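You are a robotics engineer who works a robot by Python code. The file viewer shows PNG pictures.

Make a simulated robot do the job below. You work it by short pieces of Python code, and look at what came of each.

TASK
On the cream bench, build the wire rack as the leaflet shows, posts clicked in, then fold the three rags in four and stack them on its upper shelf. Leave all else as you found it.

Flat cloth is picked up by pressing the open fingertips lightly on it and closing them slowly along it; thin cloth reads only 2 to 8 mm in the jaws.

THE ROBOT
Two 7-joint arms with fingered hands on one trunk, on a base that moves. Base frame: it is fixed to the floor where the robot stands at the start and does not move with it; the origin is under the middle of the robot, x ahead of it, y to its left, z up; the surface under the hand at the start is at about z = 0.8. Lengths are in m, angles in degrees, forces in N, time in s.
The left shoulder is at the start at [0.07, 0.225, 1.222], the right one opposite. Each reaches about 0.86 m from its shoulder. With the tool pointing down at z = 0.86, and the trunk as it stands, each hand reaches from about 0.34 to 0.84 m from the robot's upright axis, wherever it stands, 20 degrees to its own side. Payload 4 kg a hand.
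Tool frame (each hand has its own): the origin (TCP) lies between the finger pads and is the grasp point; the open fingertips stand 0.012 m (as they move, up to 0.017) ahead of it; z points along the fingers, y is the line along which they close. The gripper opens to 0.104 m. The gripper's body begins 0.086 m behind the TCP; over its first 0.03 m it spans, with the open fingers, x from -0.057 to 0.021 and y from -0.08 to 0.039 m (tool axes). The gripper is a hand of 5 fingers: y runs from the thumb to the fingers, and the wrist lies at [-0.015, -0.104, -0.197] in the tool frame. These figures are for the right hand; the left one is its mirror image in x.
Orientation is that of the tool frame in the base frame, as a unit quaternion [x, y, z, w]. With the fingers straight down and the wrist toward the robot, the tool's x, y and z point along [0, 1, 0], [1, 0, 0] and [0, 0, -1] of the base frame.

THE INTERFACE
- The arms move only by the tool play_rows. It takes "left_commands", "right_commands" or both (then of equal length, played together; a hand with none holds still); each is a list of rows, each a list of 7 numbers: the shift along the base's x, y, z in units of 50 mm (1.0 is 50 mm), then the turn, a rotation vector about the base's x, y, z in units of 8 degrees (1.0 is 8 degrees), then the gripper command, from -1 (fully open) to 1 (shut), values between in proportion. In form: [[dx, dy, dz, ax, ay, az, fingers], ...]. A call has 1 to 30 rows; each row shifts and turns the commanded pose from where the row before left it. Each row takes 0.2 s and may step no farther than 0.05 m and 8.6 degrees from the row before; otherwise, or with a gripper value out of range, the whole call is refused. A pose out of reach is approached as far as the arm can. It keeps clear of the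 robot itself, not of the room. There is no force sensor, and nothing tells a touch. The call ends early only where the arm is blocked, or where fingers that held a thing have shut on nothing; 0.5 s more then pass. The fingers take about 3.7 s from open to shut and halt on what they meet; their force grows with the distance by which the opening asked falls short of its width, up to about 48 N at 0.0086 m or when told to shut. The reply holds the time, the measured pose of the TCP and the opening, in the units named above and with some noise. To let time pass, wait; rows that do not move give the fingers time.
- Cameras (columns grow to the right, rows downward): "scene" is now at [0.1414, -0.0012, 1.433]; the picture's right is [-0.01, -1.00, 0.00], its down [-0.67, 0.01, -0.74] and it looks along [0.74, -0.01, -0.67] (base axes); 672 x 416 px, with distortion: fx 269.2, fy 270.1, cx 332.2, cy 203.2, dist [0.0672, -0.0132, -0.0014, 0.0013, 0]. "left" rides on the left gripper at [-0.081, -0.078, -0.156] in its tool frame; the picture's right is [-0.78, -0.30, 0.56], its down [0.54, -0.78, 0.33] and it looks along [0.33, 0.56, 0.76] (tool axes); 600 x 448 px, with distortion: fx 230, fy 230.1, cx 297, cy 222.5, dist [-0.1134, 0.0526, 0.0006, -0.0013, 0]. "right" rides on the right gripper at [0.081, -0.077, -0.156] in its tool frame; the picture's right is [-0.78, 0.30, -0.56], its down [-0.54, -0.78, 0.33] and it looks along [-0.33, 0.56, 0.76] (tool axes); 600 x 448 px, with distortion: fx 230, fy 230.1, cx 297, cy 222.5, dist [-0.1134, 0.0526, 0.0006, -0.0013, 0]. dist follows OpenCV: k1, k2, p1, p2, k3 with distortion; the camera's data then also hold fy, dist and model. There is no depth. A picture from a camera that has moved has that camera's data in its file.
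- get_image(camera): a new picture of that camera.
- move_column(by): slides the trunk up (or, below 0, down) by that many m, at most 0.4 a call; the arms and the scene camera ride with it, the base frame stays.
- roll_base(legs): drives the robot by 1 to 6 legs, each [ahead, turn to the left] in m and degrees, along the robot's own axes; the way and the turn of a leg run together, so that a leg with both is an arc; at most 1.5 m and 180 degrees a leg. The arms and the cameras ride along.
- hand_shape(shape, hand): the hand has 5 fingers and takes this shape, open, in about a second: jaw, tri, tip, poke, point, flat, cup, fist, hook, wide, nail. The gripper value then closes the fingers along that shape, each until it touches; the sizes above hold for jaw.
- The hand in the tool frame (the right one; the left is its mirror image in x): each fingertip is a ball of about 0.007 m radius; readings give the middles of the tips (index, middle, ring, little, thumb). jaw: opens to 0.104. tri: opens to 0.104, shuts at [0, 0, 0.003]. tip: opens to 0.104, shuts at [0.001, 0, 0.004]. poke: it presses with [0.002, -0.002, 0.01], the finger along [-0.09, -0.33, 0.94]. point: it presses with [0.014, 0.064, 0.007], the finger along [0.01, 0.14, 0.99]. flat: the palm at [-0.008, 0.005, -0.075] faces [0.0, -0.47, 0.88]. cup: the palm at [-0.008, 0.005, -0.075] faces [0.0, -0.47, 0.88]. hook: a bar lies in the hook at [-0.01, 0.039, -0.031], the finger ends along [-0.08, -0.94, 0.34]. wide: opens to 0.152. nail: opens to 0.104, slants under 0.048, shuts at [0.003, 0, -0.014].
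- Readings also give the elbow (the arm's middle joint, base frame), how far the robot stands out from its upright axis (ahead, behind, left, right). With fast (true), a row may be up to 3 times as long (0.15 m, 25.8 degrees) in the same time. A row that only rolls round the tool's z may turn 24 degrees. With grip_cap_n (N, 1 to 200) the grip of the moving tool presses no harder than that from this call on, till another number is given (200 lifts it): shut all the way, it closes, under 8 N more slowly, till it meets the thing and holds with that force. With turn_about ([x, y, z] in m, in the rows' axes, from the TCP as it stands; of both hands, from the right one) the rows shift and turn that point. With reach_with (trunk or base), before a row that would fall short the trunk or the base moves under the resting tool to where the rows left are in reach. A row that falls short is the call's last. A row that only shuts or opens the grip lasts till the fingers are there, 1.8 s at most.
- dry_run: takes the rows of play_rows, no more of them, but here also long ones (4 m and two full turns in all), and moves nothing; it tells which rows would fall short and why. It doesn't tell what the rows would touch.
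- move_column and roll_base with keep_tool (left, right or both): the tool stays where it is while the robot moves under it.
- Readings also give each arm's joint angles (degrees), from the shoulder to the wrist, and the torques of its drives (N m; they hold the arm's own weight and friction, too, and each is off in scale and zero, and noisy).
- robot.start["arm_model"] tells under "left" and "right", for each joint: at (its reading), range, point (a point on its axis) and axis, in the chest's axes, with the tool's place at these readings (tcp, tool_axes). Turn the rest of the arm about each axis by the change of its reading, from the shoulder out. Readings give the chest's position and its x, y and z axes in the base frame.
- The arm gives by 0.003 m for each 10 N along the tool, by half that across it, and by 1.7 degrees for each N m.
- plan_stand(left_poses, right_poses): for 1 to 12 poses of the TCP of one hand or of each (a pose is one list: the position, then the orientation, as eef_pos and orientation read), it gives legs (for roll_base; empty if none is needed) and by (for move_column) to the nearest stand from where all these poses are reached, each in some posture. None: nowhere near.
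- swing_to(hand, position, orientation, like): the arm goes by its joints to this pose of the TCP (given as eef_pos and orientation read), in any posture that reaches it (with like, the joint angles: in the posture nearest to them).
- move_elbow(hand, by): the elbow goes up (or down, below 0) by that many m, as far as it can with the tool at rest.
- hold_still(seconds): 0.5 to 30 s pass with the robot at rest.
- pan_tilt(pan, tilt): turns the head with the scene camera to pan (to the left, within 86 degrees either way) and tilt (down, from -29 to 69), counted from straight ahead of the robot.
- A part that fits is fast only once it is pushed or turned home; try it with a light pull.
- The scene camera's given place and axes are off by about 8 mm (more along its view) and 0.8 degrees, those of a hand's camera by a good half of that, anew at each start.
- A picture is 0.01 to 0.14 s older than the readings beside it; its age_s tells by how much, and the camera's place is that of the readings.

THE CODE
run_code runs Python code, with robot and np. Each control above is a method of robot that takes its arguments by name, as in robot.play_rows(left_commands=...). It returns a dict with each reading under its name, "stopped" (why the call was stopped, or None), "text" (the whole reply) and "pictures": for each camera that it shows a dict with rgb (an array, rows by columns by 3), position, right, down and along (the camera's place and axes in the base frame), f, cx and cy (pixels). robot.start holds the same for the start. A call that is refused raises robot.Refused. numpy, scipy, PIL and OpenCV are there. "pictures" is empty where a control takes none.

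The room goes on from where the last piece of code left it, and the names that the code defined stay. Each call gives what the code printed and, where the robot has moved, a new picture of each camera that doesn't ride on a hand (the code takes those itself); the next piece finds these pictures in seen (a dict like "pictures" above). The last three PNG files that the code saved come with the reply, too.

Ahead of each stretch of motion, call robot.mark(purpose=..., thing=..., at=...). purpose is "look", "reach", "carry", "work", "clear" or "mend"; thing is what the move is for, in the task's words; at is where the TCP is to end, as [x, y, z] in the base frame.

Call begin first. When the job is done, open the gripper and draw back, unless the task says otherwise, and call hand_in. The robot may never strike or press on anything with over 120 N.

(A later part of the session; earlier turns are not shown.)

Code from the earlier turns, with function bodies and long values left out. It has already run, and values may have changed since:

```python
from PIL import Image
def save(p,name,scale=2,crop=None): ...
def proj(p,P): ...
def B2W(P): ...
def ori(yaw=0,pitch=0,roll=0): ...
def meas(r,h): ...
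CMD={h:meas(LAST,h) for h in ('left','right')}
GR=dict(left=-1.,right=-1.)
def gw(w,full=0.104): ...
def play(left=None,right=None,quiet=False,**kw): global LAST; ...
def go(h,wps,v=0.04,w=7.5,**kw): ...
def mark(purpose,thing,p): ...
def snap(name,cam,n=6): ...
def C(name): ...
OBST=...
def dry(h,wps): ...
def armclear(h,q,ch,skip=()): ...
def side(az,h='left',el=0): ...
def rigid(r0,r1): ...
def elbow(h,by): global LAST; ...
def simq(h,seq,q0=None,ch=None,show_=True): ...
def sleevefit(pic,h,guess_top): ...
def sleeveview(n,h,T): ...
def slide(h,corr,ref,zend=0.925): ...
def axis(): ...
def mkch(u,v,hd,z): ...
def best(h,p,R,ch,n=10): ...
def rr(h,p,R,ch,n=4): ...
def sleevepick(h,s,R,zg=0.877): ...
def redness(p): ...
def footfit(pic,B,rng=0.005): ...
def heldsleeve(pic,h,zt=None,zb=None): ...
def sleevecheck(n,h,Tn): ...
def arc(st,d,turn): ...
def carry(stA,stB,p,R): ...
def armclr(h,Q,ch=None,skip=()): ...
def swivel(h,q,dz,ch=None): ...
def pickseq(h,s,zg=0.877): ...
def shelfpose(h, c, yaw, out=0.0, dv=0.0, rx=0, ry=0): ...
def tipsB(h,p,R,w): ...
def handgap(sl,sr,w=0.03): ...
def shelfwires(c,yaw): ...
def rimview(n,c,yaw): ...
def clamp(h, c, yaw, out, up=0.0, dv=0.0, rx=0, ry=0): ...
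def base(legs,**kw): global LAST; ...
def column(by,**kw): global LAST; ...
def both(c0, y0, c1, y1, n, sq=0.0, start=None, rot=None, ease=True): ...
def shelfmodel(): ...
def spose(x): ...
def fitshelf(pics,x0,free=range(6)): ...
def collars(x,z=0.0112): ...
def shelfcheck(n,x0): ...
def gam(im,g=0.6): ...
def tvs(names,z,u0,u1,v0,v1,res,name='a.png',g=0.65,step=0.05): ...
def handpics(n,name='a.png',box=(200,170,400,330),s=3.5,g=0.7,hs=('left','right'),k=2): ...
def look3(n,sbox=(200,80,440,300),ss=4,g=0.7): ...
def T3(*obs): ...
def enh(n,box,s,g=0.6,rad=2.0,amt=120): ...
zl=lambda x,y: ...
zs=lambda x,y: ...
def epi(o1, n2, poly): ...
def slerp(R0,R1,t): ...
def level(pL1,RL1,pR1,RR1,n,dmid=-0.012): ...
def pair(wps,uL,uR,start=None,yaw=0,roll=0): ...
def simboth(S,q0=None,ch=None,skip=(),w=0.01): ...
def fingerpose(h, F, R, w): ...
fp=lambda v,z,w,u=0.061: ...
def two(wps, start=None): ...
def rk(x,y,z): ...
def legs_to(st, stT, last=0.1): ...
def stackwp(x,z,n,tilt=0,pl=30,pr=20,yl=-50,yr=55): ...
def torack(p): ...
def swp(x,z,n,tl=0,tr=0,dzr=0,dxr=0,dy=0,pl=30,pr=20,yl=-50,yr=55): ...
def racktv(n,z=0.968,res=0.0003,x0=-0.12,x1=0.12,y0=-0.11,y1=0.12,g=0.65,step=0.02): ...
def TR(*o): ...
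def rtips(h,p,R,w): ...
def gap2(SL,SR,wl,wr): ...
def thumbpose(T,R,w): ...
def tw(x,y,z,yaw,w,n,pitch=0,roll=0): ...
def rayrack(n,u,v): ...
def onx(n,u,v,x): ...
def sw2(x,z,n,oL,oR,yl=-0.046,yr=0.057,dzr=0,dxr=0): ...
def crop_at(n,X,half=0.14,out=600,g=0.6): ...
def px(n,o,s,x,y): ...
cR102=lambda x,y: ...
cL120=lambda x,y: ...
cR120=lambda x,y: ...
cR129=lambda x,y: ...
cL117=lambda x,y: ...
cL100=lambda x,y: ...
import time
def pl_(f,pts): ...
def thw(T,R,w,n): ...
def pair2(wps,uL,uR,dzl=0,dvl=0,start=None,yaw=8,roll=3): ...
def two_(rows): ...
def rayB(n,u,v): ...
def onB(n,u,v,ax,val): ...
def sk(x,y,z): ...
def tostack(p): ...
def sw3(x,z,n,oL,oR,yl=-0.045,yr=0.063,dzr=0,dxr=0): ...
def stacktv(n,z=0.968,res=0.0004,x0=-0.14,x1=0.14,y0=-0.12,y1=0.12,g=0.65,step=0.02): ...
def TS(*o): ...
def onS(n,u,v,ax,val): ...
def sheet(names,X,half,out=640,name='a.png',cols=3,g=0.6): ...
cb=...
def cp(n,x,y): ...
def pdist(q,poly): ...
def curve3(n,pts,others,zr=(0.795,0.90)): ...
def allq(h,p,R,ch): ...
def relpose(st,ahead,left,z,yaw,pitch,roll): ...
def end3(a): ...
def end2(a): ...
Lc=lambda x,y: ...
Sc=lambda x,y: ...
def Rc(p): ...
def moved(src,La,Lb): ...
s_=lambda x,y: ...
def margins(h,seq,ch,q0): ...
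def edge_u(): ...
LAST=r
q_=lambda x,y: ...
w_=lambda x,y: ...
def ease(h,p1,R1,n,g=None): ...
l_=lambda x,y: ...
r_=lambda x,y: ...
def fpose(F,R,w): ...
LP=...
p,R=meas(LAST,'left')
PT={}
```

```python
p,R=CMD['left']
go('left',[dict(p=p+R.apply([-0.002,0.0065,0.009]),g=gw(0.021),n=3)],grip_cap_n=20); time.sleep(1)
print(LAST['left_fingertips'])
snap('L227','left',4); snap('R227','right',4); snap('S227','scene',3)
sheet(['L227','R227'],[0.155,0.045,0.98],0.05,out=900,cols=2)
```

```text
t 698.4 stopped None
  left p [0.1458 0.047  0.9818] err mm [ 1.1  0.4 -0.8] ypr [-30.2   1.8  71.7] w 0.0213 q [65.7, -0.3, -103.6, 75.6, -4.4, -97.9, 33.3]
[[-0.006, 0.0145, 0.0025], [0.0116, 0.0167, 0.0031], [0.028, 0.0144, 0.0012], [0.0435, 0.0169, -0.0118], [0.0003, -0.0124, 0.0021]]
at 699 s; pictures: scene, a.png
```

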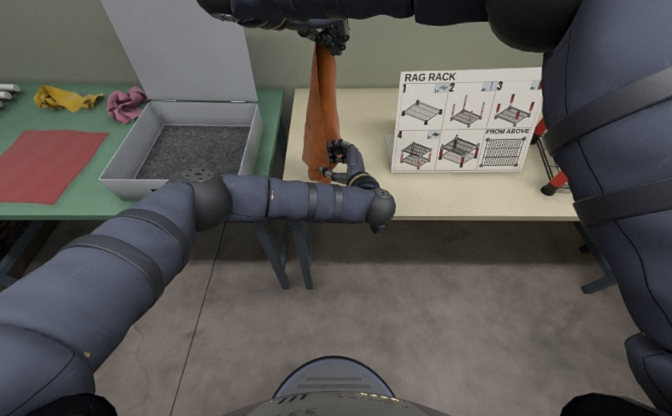

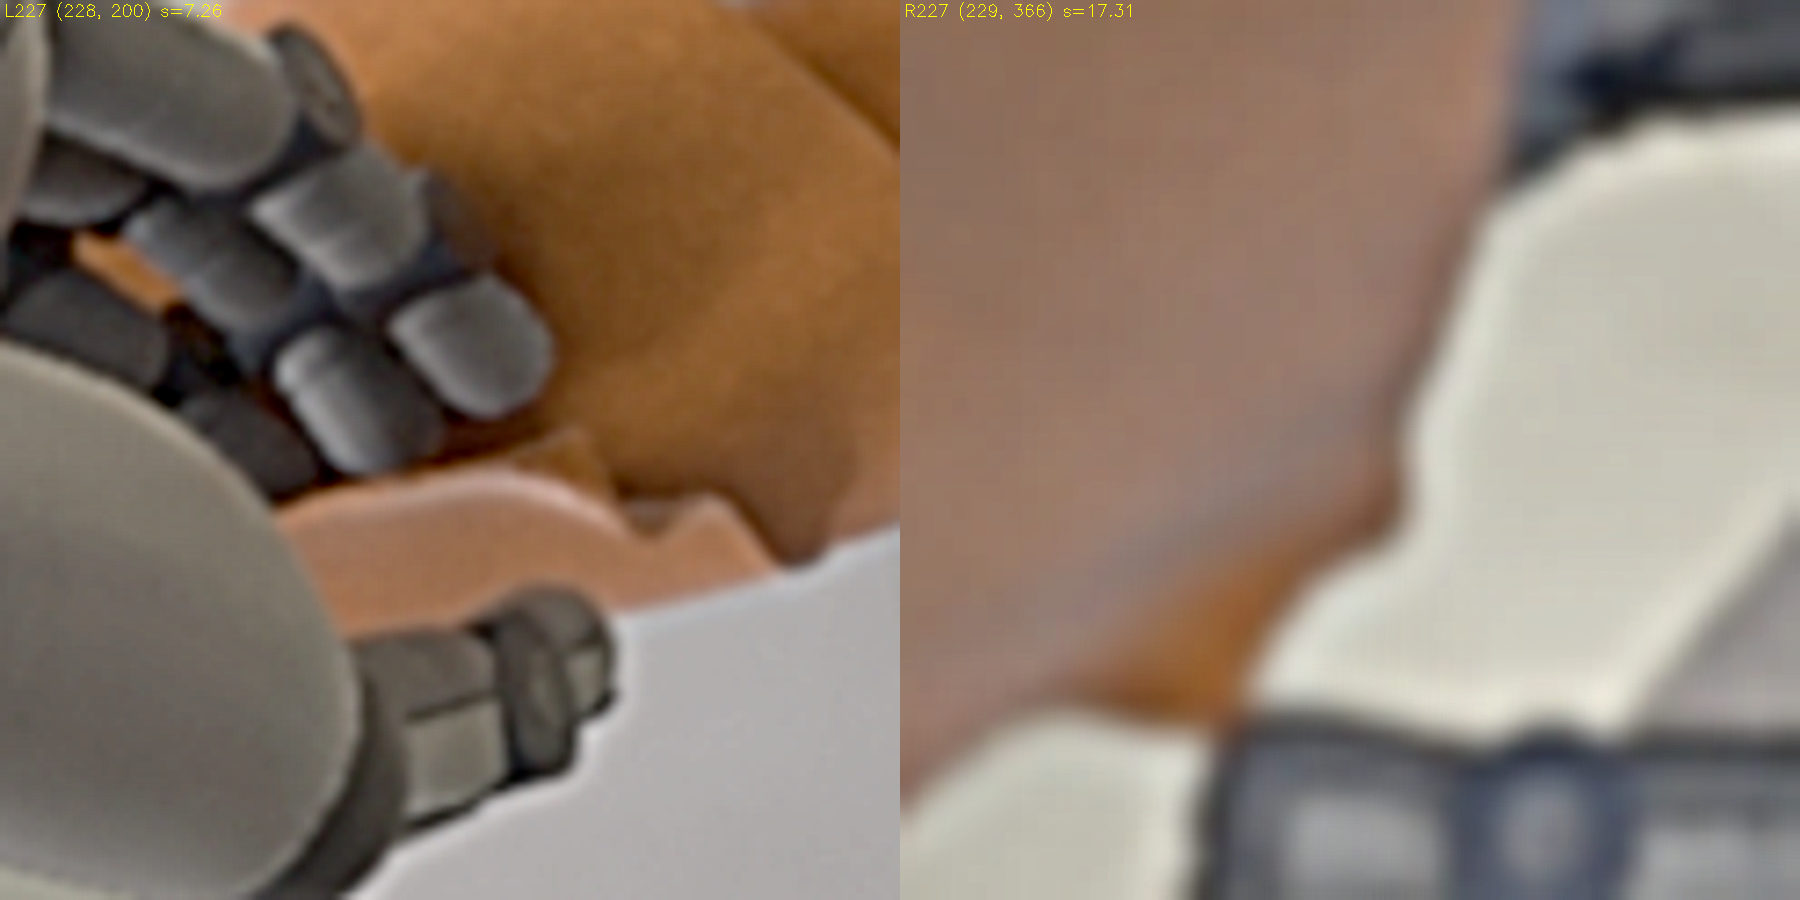

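```python
cb['L227']=(228,200,7.26,0,0); cb['R227']=(229,366,17.31,900,0)
LP=[cp('L227',*q)[1:] for q in [(190,550),(280,512),(350,487),(420,474),(500,470),(580,488),(650,540),(715,500),(785,575)]]
p,R=meas(LAST,'left'); PT={}
for nm,q in [('hem1b',(1450,310)),('hem1',(1403,440)),('ear',(1403,530)),('mid',(1310,575)),('tip',(1190,730)),('notch',(1060,700))]:
    X,e=epi(cp('R227',*q),'L227',LP); PT[nm]=X; print(nm,X,e,R.inv().apply(X-p).round(4))
```

```text
hem1b [0.1556 0.0474 1.0126] 3.4 [ 0.0264  0.0062 -0.0175]
hem1 [0.1563 0.0436 0.9892] 0.0 [ 0.0036  0.0026 -0.0125]
ear [0.1562 0.0385 0.9772] 0.0 [-0.0085 -0.0023 -0.0112]
mid [0.1497 0.0414 0.9717] 0.0 [-0.0114 -0.0032 -0.0027]
tip [0.1394 0.0399 0.9575] 0.3 [-0.0221 -0.0102  0.0094]
notch [0.131  0.0492 0.9614] 0.0 [-0.0148 -0.0062  0.0195]
at 699 s; pictures: none, as the robot has not moved
```

```python
p,R=CMD['left']
mark('work','orange rag',p)
go('left',[dict(p=p+R.apply([0,0.004,0.001]),g=gw(0.012),n=2),dict(g=1.0,gnow=True,n=2)],grip_cap_n=20)
print(LAST['left_fingertips'])
snap('L228','left',3); snap('R228','right',3); snap('S228','scene',3)
sheet(['L228','R228','S228'],[0.15,0.048,0.98],0.05,out=660,cols=3)
```

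```text
t 701.6 stopped None
  left p [0.1468 0.0511 0.981 ] err mm [ 0.9  0.6 -1.4] ypr [-30.2   1.8  71.7] w 0.0 q [65.7, -0.6, -103.5, 74.4, -4.4, -97.0, 33.2]
[[-0.0065, 0.0024, 0.0043], [0.0121, 0.0031, 0.0053], [0.0287, -0.0012, 0.0001], [0.0423, 0.0011, -0.0115], [0.0025, -0.0043, 0.0029]]
at 702 s; pictures: scene, a.png
```

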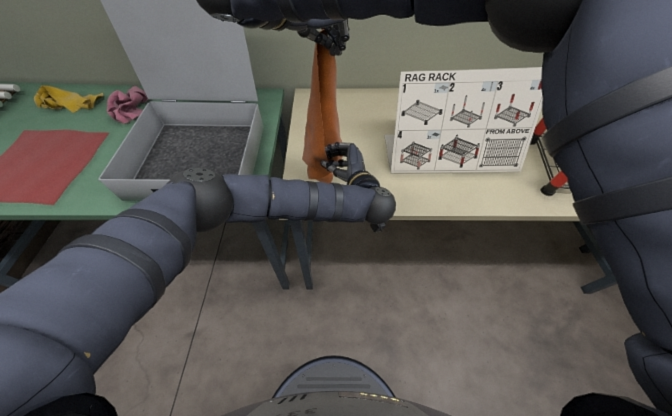

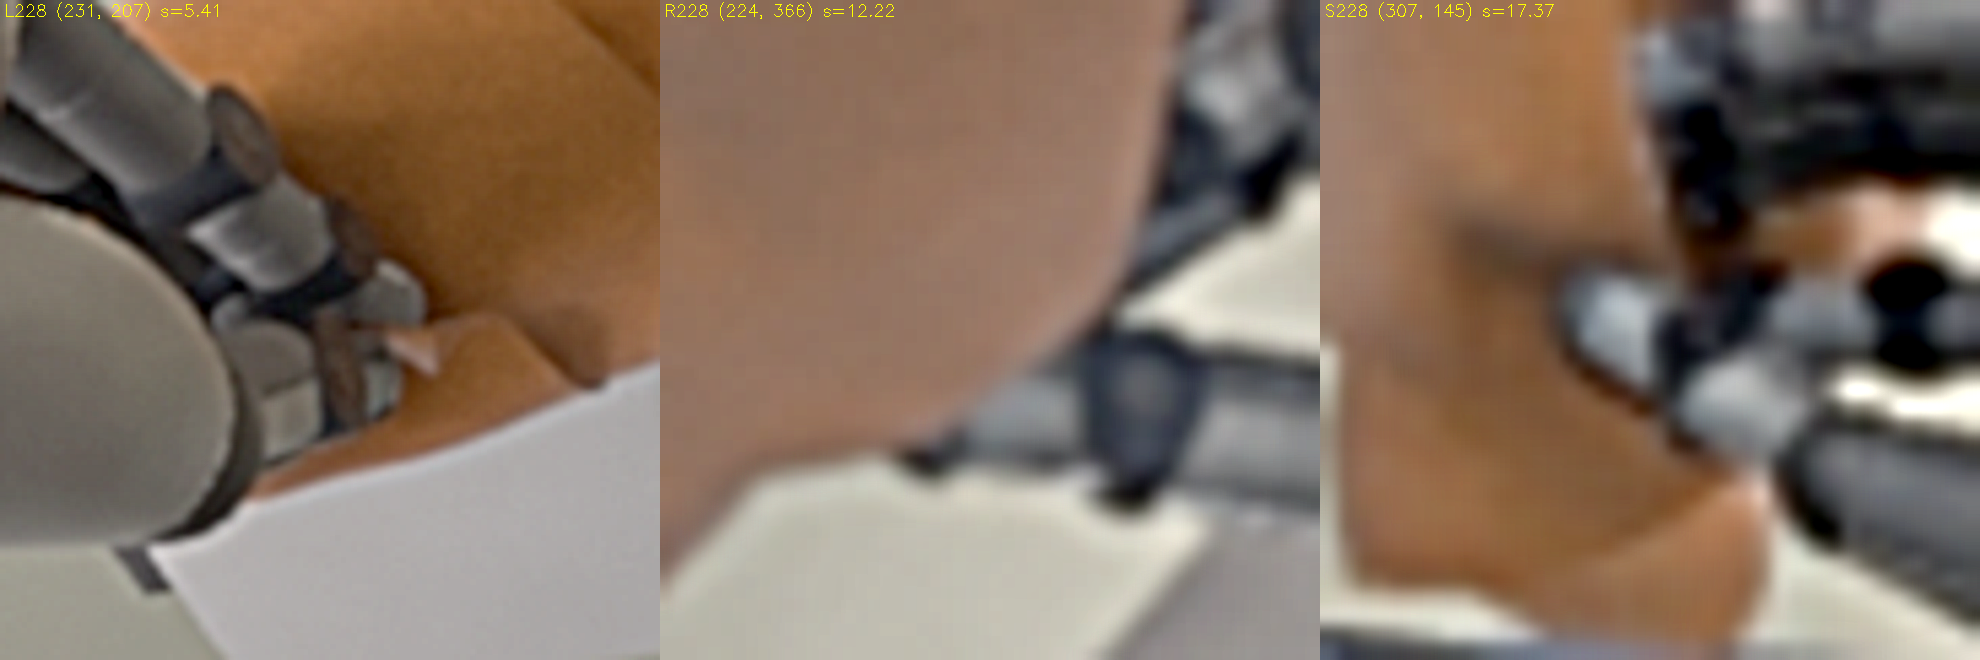

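```python
from scipy.interpolate import CubicSpline
from scipy.spatial.transform import RotationSpline
def spline2(keys,n):
    # keys: list of (t,pR,d,len,oL,oR)
    t=[k[0] for k in keys]; pR=CubicSpline(t,[k[1] for k in keys],bc_type='natural'); d=CubicSpline(t,[np.array(k[2])/np.linalg.norm(k[2]) for k in keys],bc_type='natural'); L=CubicSpline(t,[k[3] for k in keys],bc_type='natural')
    oL=CubicSpline(t,[k[4] for k in keys],bc_type='natural'); oR=CubicSpline(t,[k[5] for k in keys],bc_type='natural'); S={'left':[],'right':[]}
    for s in np.linspace(0,t[-1],n+1)[1:]:
        dd=d(s); dd/=np.linalg.norm(dd); S['right'].append((pR(s),ori(*oR(s)),GR['right'])); S['left'].append((pR(s)+dd*L(s),ori(*oL(s)),GR['left']))
    return S
d0=CMD['left'][0]-CMD['right'][0]; print(np.linalg.norm(d0))
keys=[(0,CMD['right'][0],d0,np.linalg.norm(d0),(-30,2,72),(-58,22,18)),
      (1,[0.19,0.11,1.25],[-0.24,-0.46,-0.85],0.264,(-62,0,55),(-36,21,16)),
      (2,[0.255,0.095,1.22],[-0.72,-0.42,-0.55],0.256,(-90,-3,38),(-10,18,12)),
      (3,[0.308,0.06,1.15],[-1,-0.14,0],0.25,(-108,-6,22),(10,15,8))]
S=spline2(keys,18)
Q=simboth(S); print(min(gap2(S['left'],S['right'],0.003,0.003))); print(Q['left'][::3].round(0).tolist()); print(Q['right'][::3].round(0).tolist()); print(np.array([s[0] for s in S['left']])[2::3].round(3))
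print(max(np.degrees((b[1]*a[1].inv()).magnitude()) for h in S for a,b in zip([CMD[h]]+S[h][:-1],S[h])))
```

```text
0.26982440361330695
q end [102.  39. -99.  87. 121. -58. -76.] max step 19.0 min margin 19.0 joint 6 err 0.0 elbow [-0.25 -0.23  1.35]
arm clearance {}
clearance (m,row,sphere of 84): {} q end 
q end [ 112.   46. -117.  107.   54.  -41.   76.] max step 4.0 min margin 15.0 joint 6 err 0.0 elbow [ 0.62 -0.26  1.38]
arm clearance {}
clearance (m,row,sphere of 84): {} q end 
gap 0.158 18 18
(0.158, 59, 74)
[[66.0, -1.0, -104.0, 74.0, -4.0, -97.0, 33.0], [70.0, 14.0, -103.0, 101.0, -3.0, -90.0, 32.0], [75.0, 28.0, -102.0, 117.0, 5.0, -73.0, 27.0], [85.0, 42.0, -104.0, 121.0, 23.0, -49.0, 14.0], [103.0, 47.0, -115.0, 115.0, 64.0, -27.0, -19.0], [102.0, 47.0, -105.0, 103.0, 106.0, -40.0, -62.0], [102.0, 39.0, -99.0, 87.0, 121.0, -58.0, -76.0]]
[[113.0, -8.0, -108.0, 66.0, 62.0, -103.0, 127.0], [115.0, -0.0, -108.0, 75.0, 59.0, -94.0, 122.0], [115.0, 9.0, -109.0, 84.0, 56.0, -84.0, 116.0], [116.0, 21.0, -109.0, 93.0, 54.0, -73.0, 107.0], [115.0, 31.0, -111.0, 100.0, 54.0, -61.0, 96.0], [114.0, 39.0, -113.0, 104.0, 53.0, -51.0, 86.0], [112.0, 46.0, -117.0, 107.0, 54.0, -41.0, 76.0]]
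[[ 0.141  0.013  1.001]
 [ 0.126 -0.012  1.025]
 [ 0.098 -0.019  1.05 ]
 [ 0.07  -0.013  1.079]
 [ 0.055  0.002  1.112]
 [ 0.06   0.025  1.15 ]]
6.178290191837392
at 702 s; pictures: none, as the robot has not moved
```

```python
look3(229,sbox=(150,40,520,400),ss=3)
print(CMD['left'][0],CMD['right'][0],axis())
for a,b in zip(S['left'],S['right']): print(a[0].round(3),b[0].round(3),round(np.linalg.norm(a[0]-b[0]),3))
```

```text
[0.1459 0.0506 0.9824] [0.145 0.085 1.25 ] (np.float64(0.16607098430108796), np.float64(-0.5673162505809857), np.float64(0.4000000000000057))
[0.145 0.037 0.987] [0.152 0.091 1.251] 0.269
[0.143 0.025 0.994] [0.158 0.096 1.252] 0.268
[0.141 0.013 1.001] [0.165 0.101 1.252] 0.267
[0.138 0.003 1.009] [0.173 0.105 1.252] 0.266
[ 0.133 -0.005  1.017] [0.181 0.108 1.251] 0.265
[ 0.126 -0.012  1.025] [0.19 0.11 1.25] 0.264
[ 0.118 -0.016  1.033] [0.2   0.11  1.248] 0.263
[ 0.108 -0.019  1.041] [0.211 0.109 1.245] 0.261
[ 0.098 -0.019  1.05 ] [0.222 0.107 1.24 ] 0.26
[ 0.088 -0.018  1.059] [0.233 0.104 1.235] 0.259
[ 0.078 -0.016  1.069] [0.244 0.1   1.228] 0.257
[ 0.07  -0.013  1.079] [0.255 0.095 1.22 ] 0.256
[ 0.064 -0.009  1.089] [0.265 0.09  1.211] 0.255
[ 0.058 -0.004  1.1  ] [0.274 0.084 1.2  ] 0.254
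[0.055 0.002 1.112] [0.283 0.078 1.188] 0.253
[0.053 0.009 1.124] [0.292 0.072 1.176] 0.252
[0.055 0.017 1.137] [0.3   0.066 1.163] 0.251
[0.06  0.025 1.15 ] [0.308 0.06  1.15 ] 0.25
at 702 s; pictures: s.png, l.png, r.png
```

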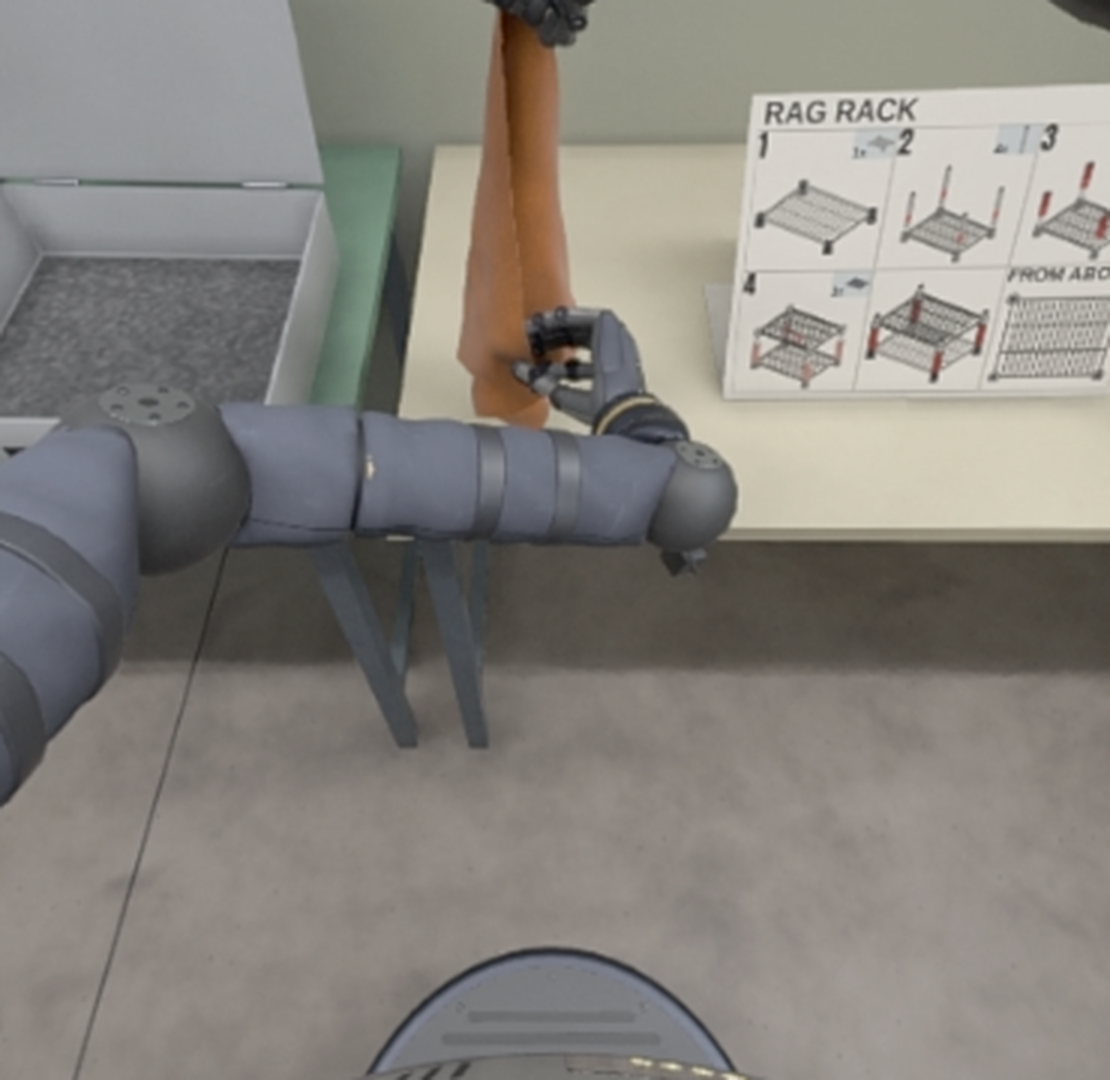

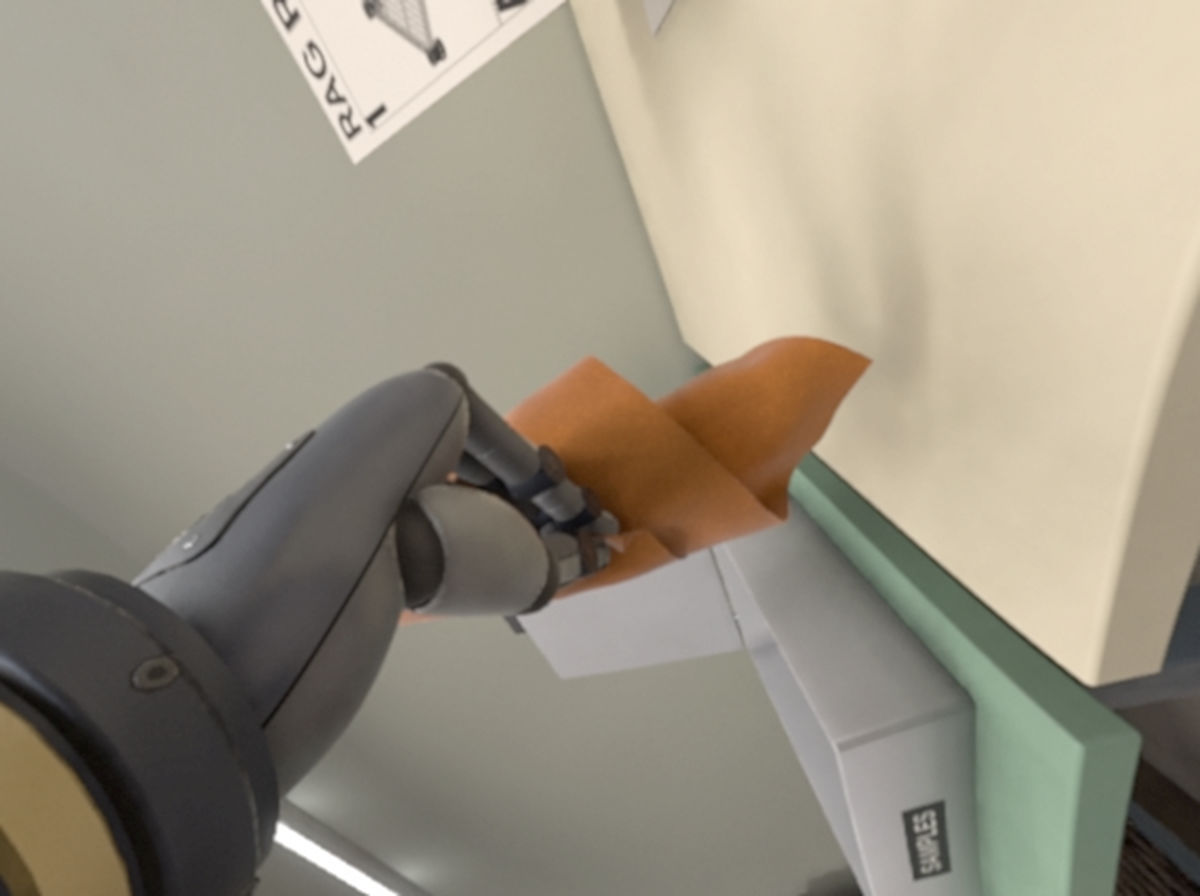

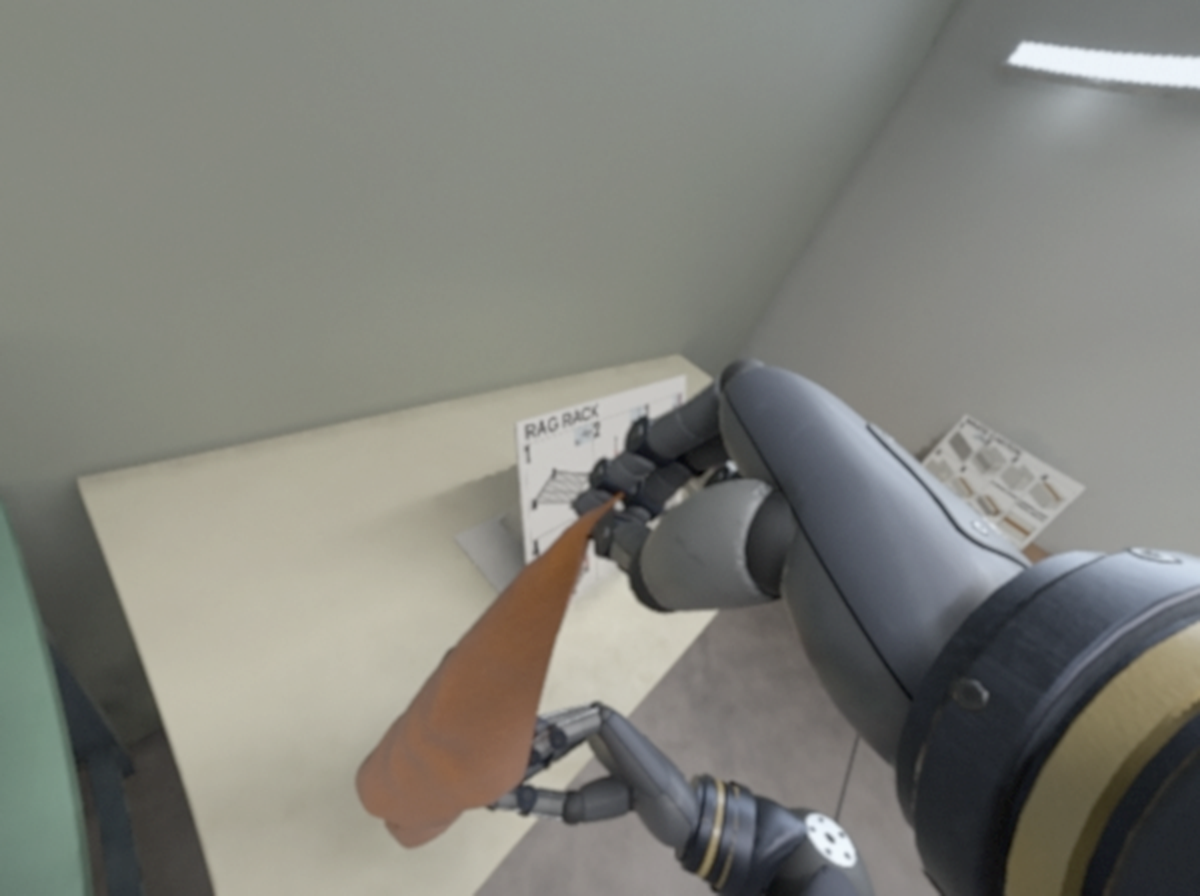

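```python
mark('work','orange rag',S['left'][-1][0])
play(**S)
look3(230,sbox=(150,20,520,380),ss=3)
```

```text
t 706.1 stopped None
  left p [0.0607 0.0261 1.1489] err mm [ 0.3  0.8 -1.1] ypr [-108.5   -6.1   22. ] w 0.0 q [105.4, 38.2, -104.3, 86.5, 125.0, -56.0, -78.4]
  right p [0.3088 0.0621 1.1505] err mm [0.8 2.1 0.5] ypr [ 9.6 15.   8. ] w 0.0015 q [108.2, 47.0, -111.3, 106.7, 53.5, -43.9, 72.9]
at 708 s; pictures: scene, s.png, l.png, r.png
```

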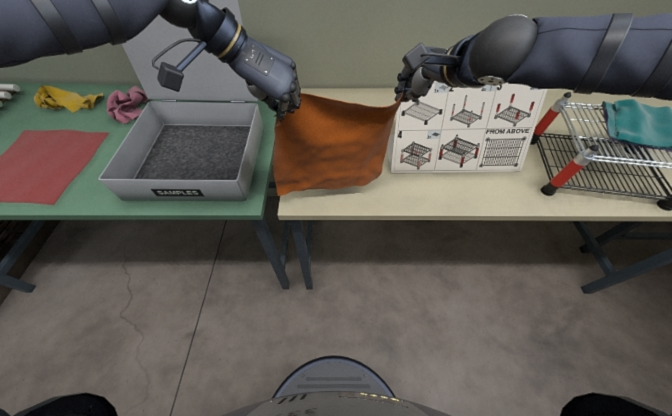

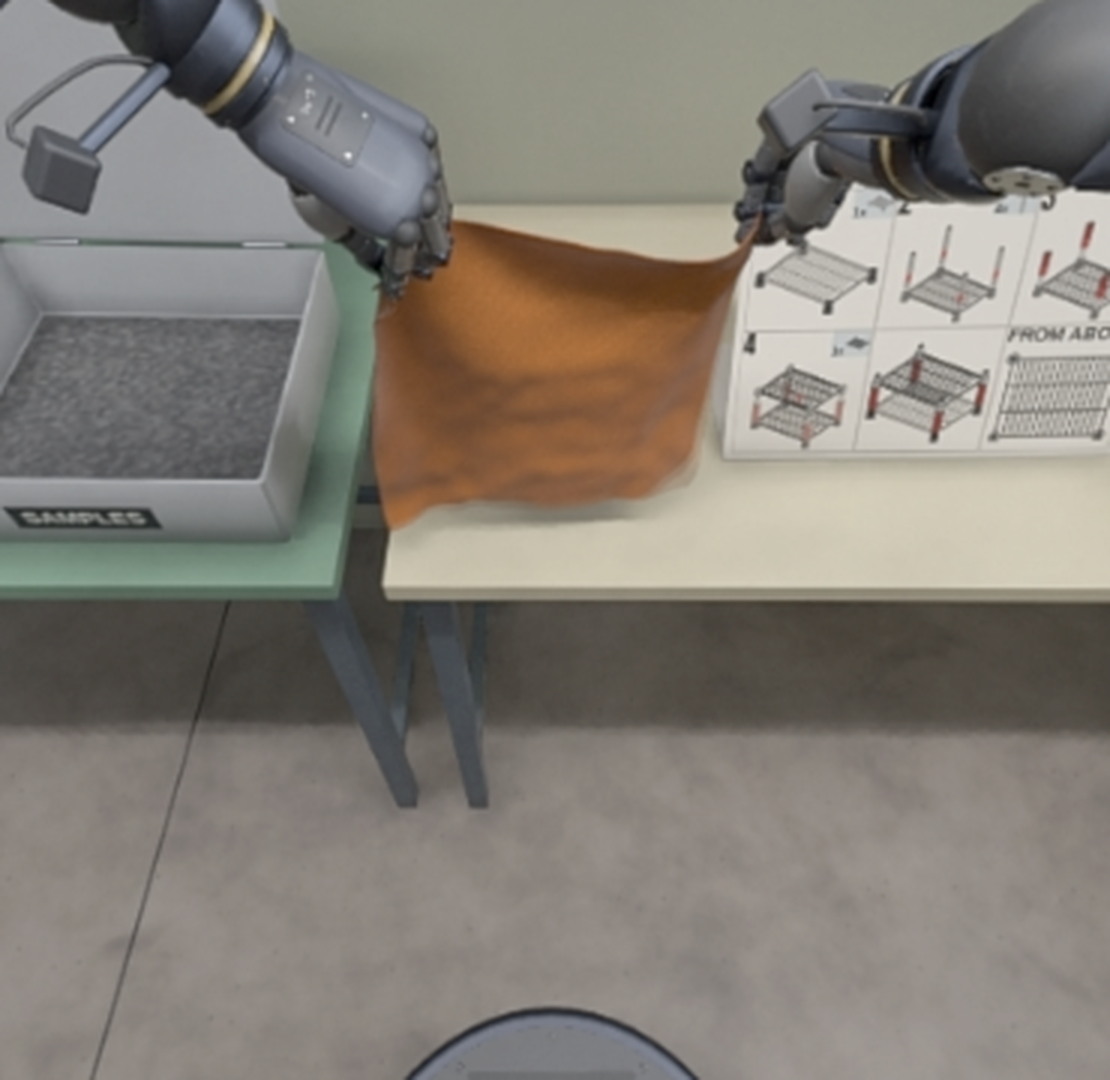

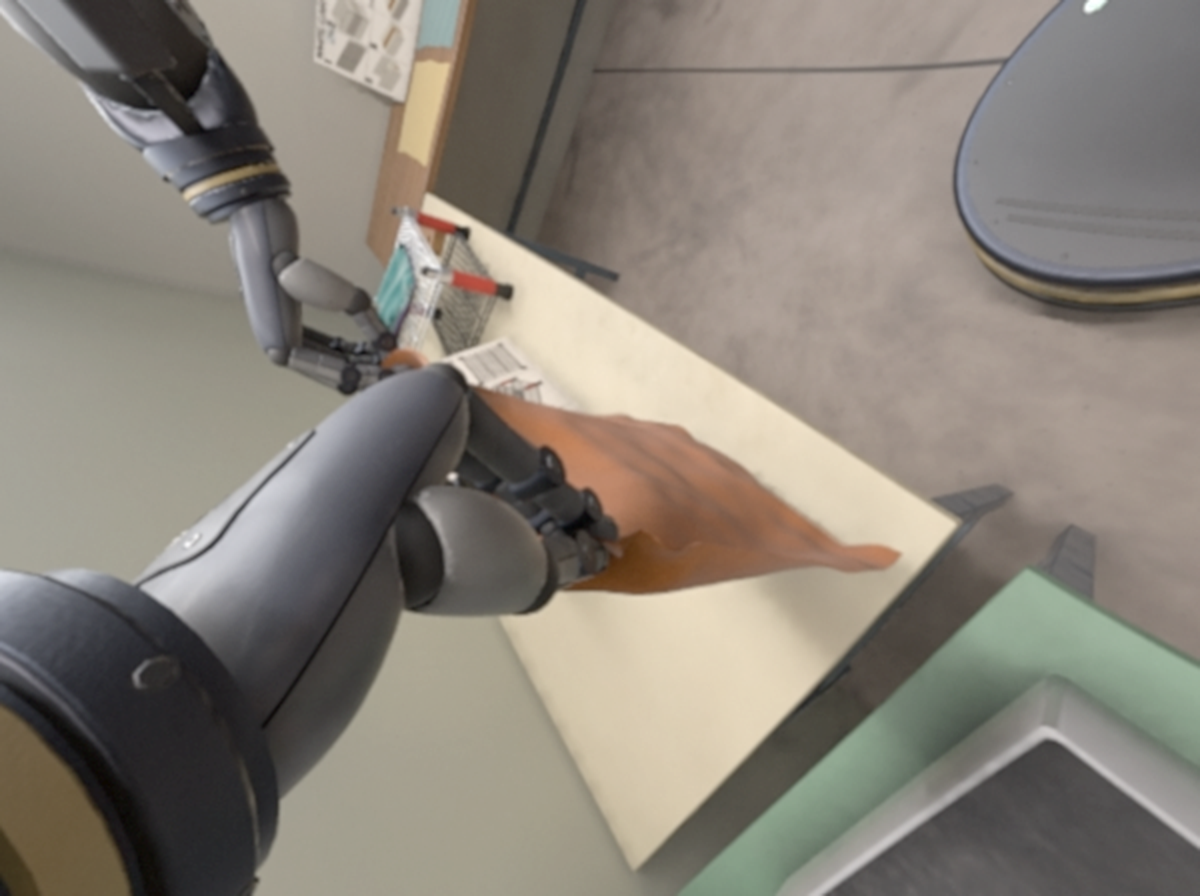

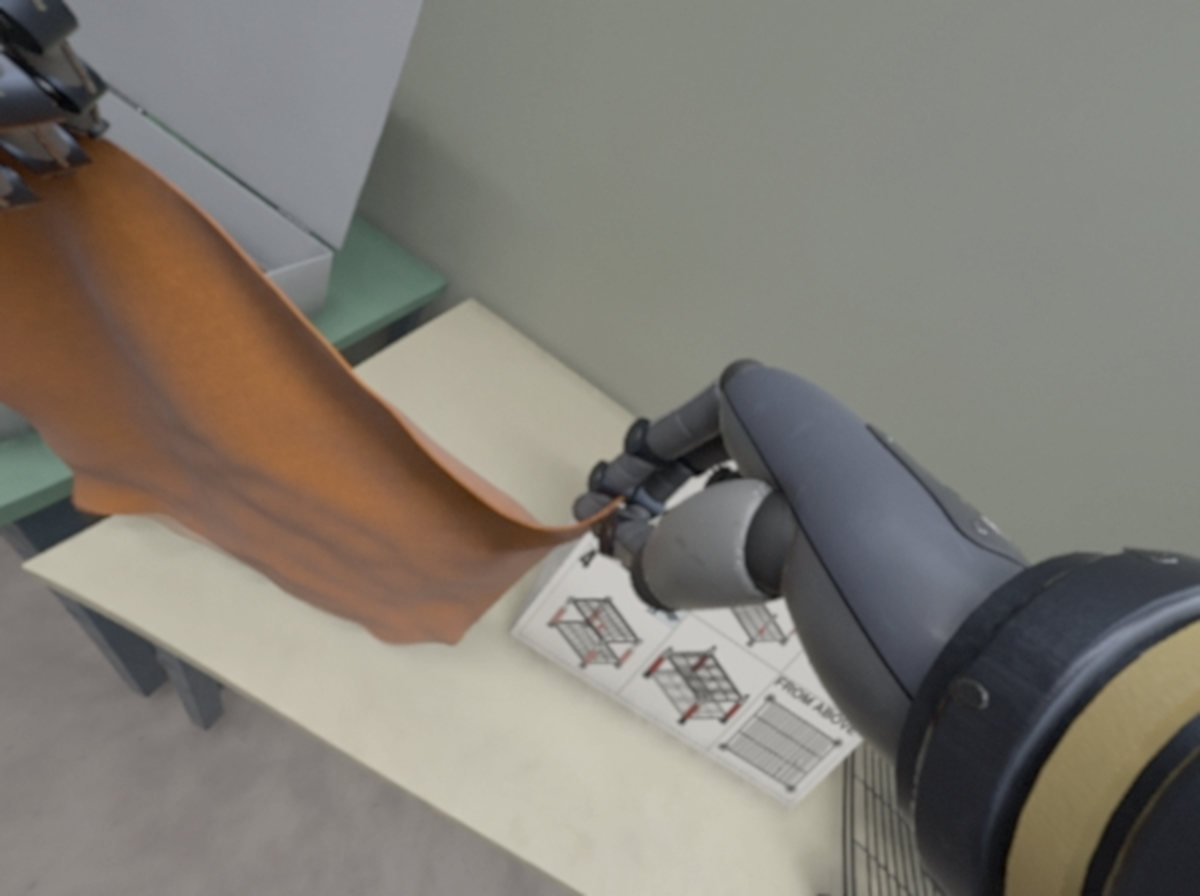

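```python
time.sleep(1.5)
p=snap('S231','scene',6); save(gam(p['rgb'],0.7),'s.png',8,(255,65,425,215))
pl=snap('L231','left',4); save(gam(pl['rgb'],0.7),'l.png',5,(200,160,470,340))
pr=snap('R231','right',4); save(gam(pr['rgb'],0.7),'r.png',4,(0,30,360,350))
print(OBST)
```

```text
{'leaflet': <function <lambda> at 0x7f5f2c020540>, 'wall': <function <lambda> at 0x7f5f2c021760>, 'bench': <function <lambda> at 0x7f5f2c021300>, 'postFR': <function addcyl.<locals>.<lambda> at 0x7f5f2c021260>, 'postNR': <function addcyl.<locals>.<lambda> at 0x7f5f2c020cc0>, 'postNL': <function addcyl.<locals>.<lambda> at 0x7f5f2c0219e0>, 'postFL': <function addcyl.<locals>.<lambda> at 0x7f5f2c05f100>, 'rack': <function <lambda> at 0x7f5f2c033380>, 'bin': <function <lambda> at 0x7f5f2c030540>}
at 708 s; pictures: s.png, l.png, r.png
```

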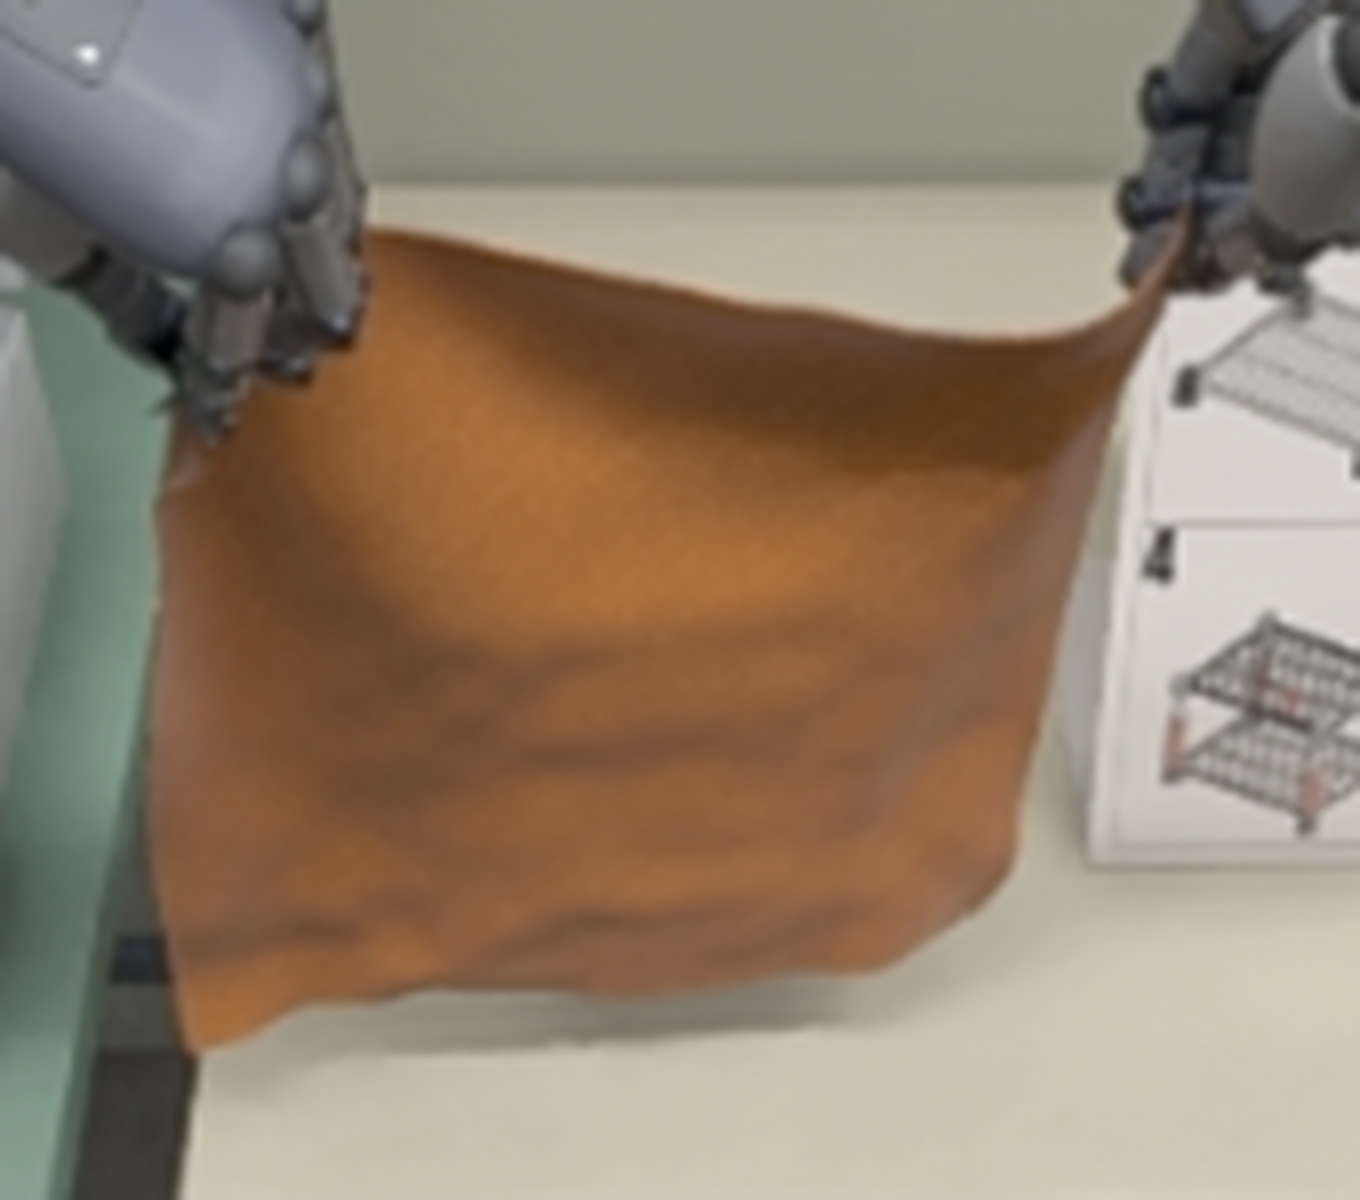

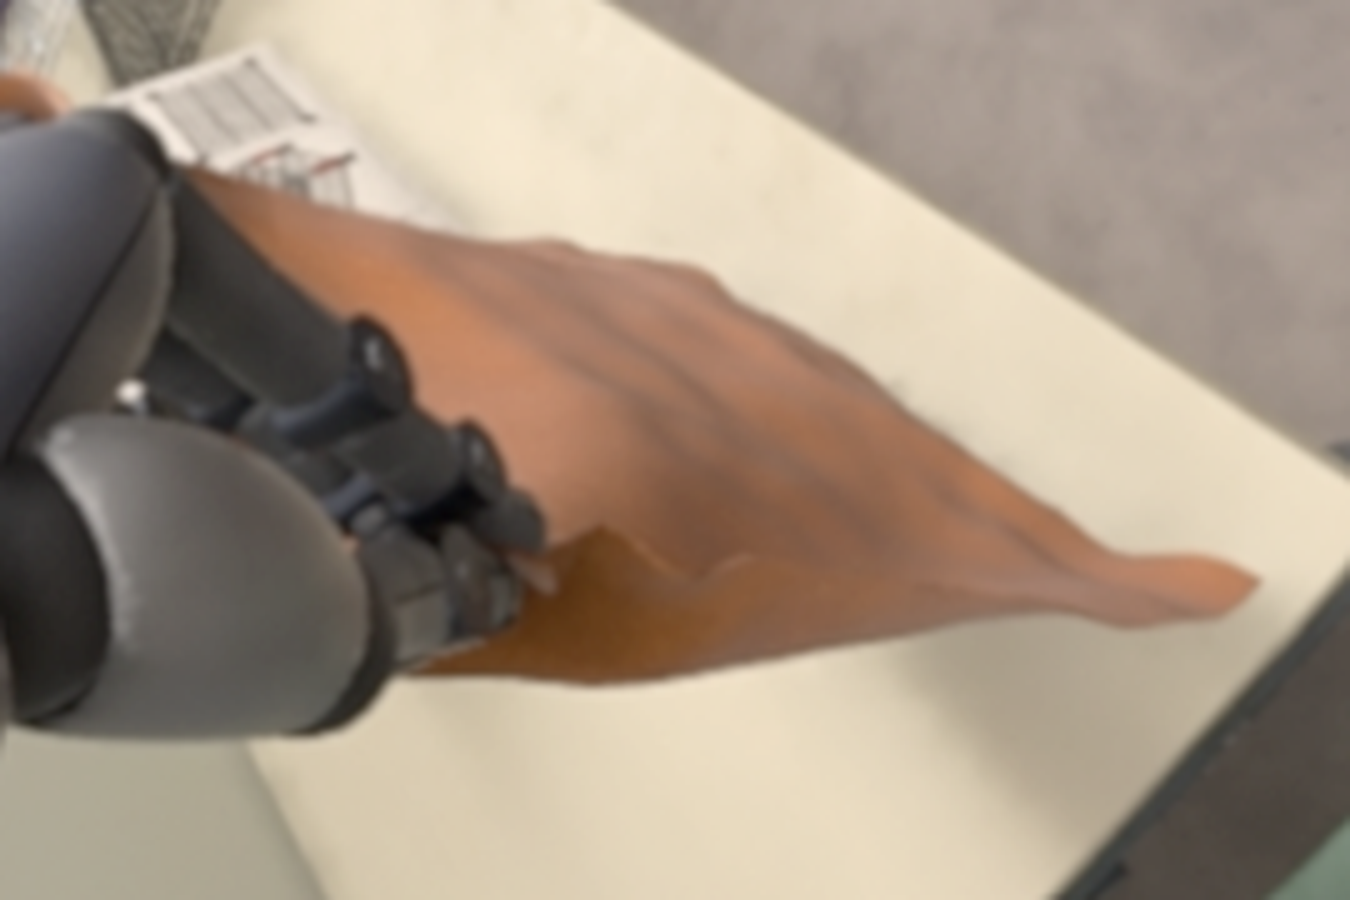

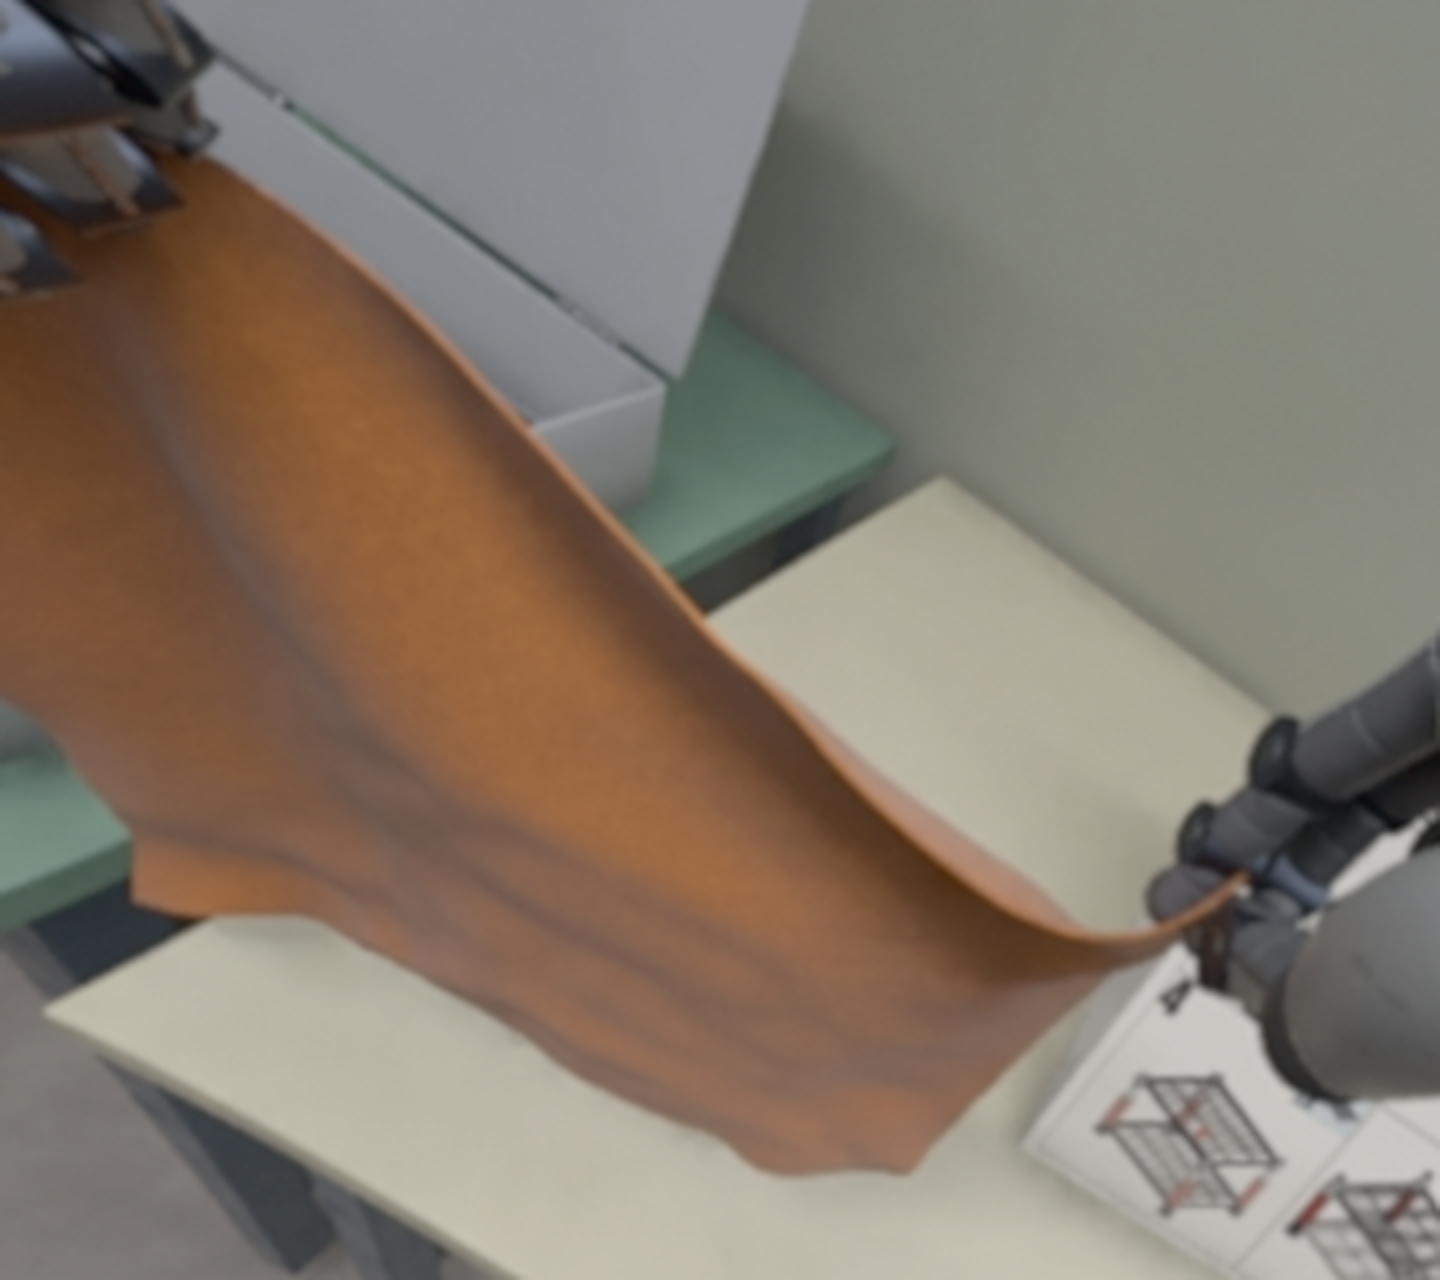

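```python
print('BL',T3(('S231',279.4,196.5),('R231',33.75,255.75),('L231',452,276)))
print('BR',T3(('S231',381.3,174.4),('R231',228,323)))
hemR=[(x/4,30+y/4) for x,y in [(200,155),(300,215),(400,295),(530,425),(705,615),(810,730),(900,830),(1000,905),(1100,940),(1180,925),(1245,875)]]
prev=None;L=0
for x,y in [(372,230),(450,238),(550,262),(650,283),(750,302),(850,315),(950,338),(1050,338),(1120,305),(1188,205)]:
    X,e=epi(('S231',255+x/8,65+y/8),'R231',hemR); print(X.round(3),e)
print(tipsB('left',*CMD['left'],0.002).round(3)); print(CMD['left'][0]+CMD['left'][1].apply([0.042,0.01,-0.012]))
print(CMD['left'][1].as_matrix().round(2))
```

```text
BL (array([0.0071, 0.0384, 0.8519]), [[-0.5, 0.1], [1.7, -0.7], [-0.1, -1.1]])
BR (array([0.3102, 0.0982, 0.8823]), [[0.0, 0.0], [-0.0, -0.0]])
[0.102 0.068 1.164] 0.0
[0.122 0.064 1.165] 0.1
[0.147 0.063 1.158] 0.2
[0.173 0.057 1.157] 0.9
[0.199 0.053 1.154] 0.4
[0.224 0.047 1.154] 0.5
[0.249 0.042 1.151] 0.6
[0.275 0.043 1.15 ] 0.4
[0.289 0.038 1.163] 0.5
[0.307 0.063 1.173] 0.3
[[0.066 0.019 1.143]
 [0.072 0.034 1.15 ]
 [0.078 0.046 1.159]
 [0.052 0.029 1.148]]
[0.0832 0.0542 1.1757]
[[ 0.32  0.95  0.02]
 [ 0.87 -0.31  0.39]
 [ 0.37 -0.1  -0.92]]
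at 708 s; pictures: none, as the robot has not moved
```

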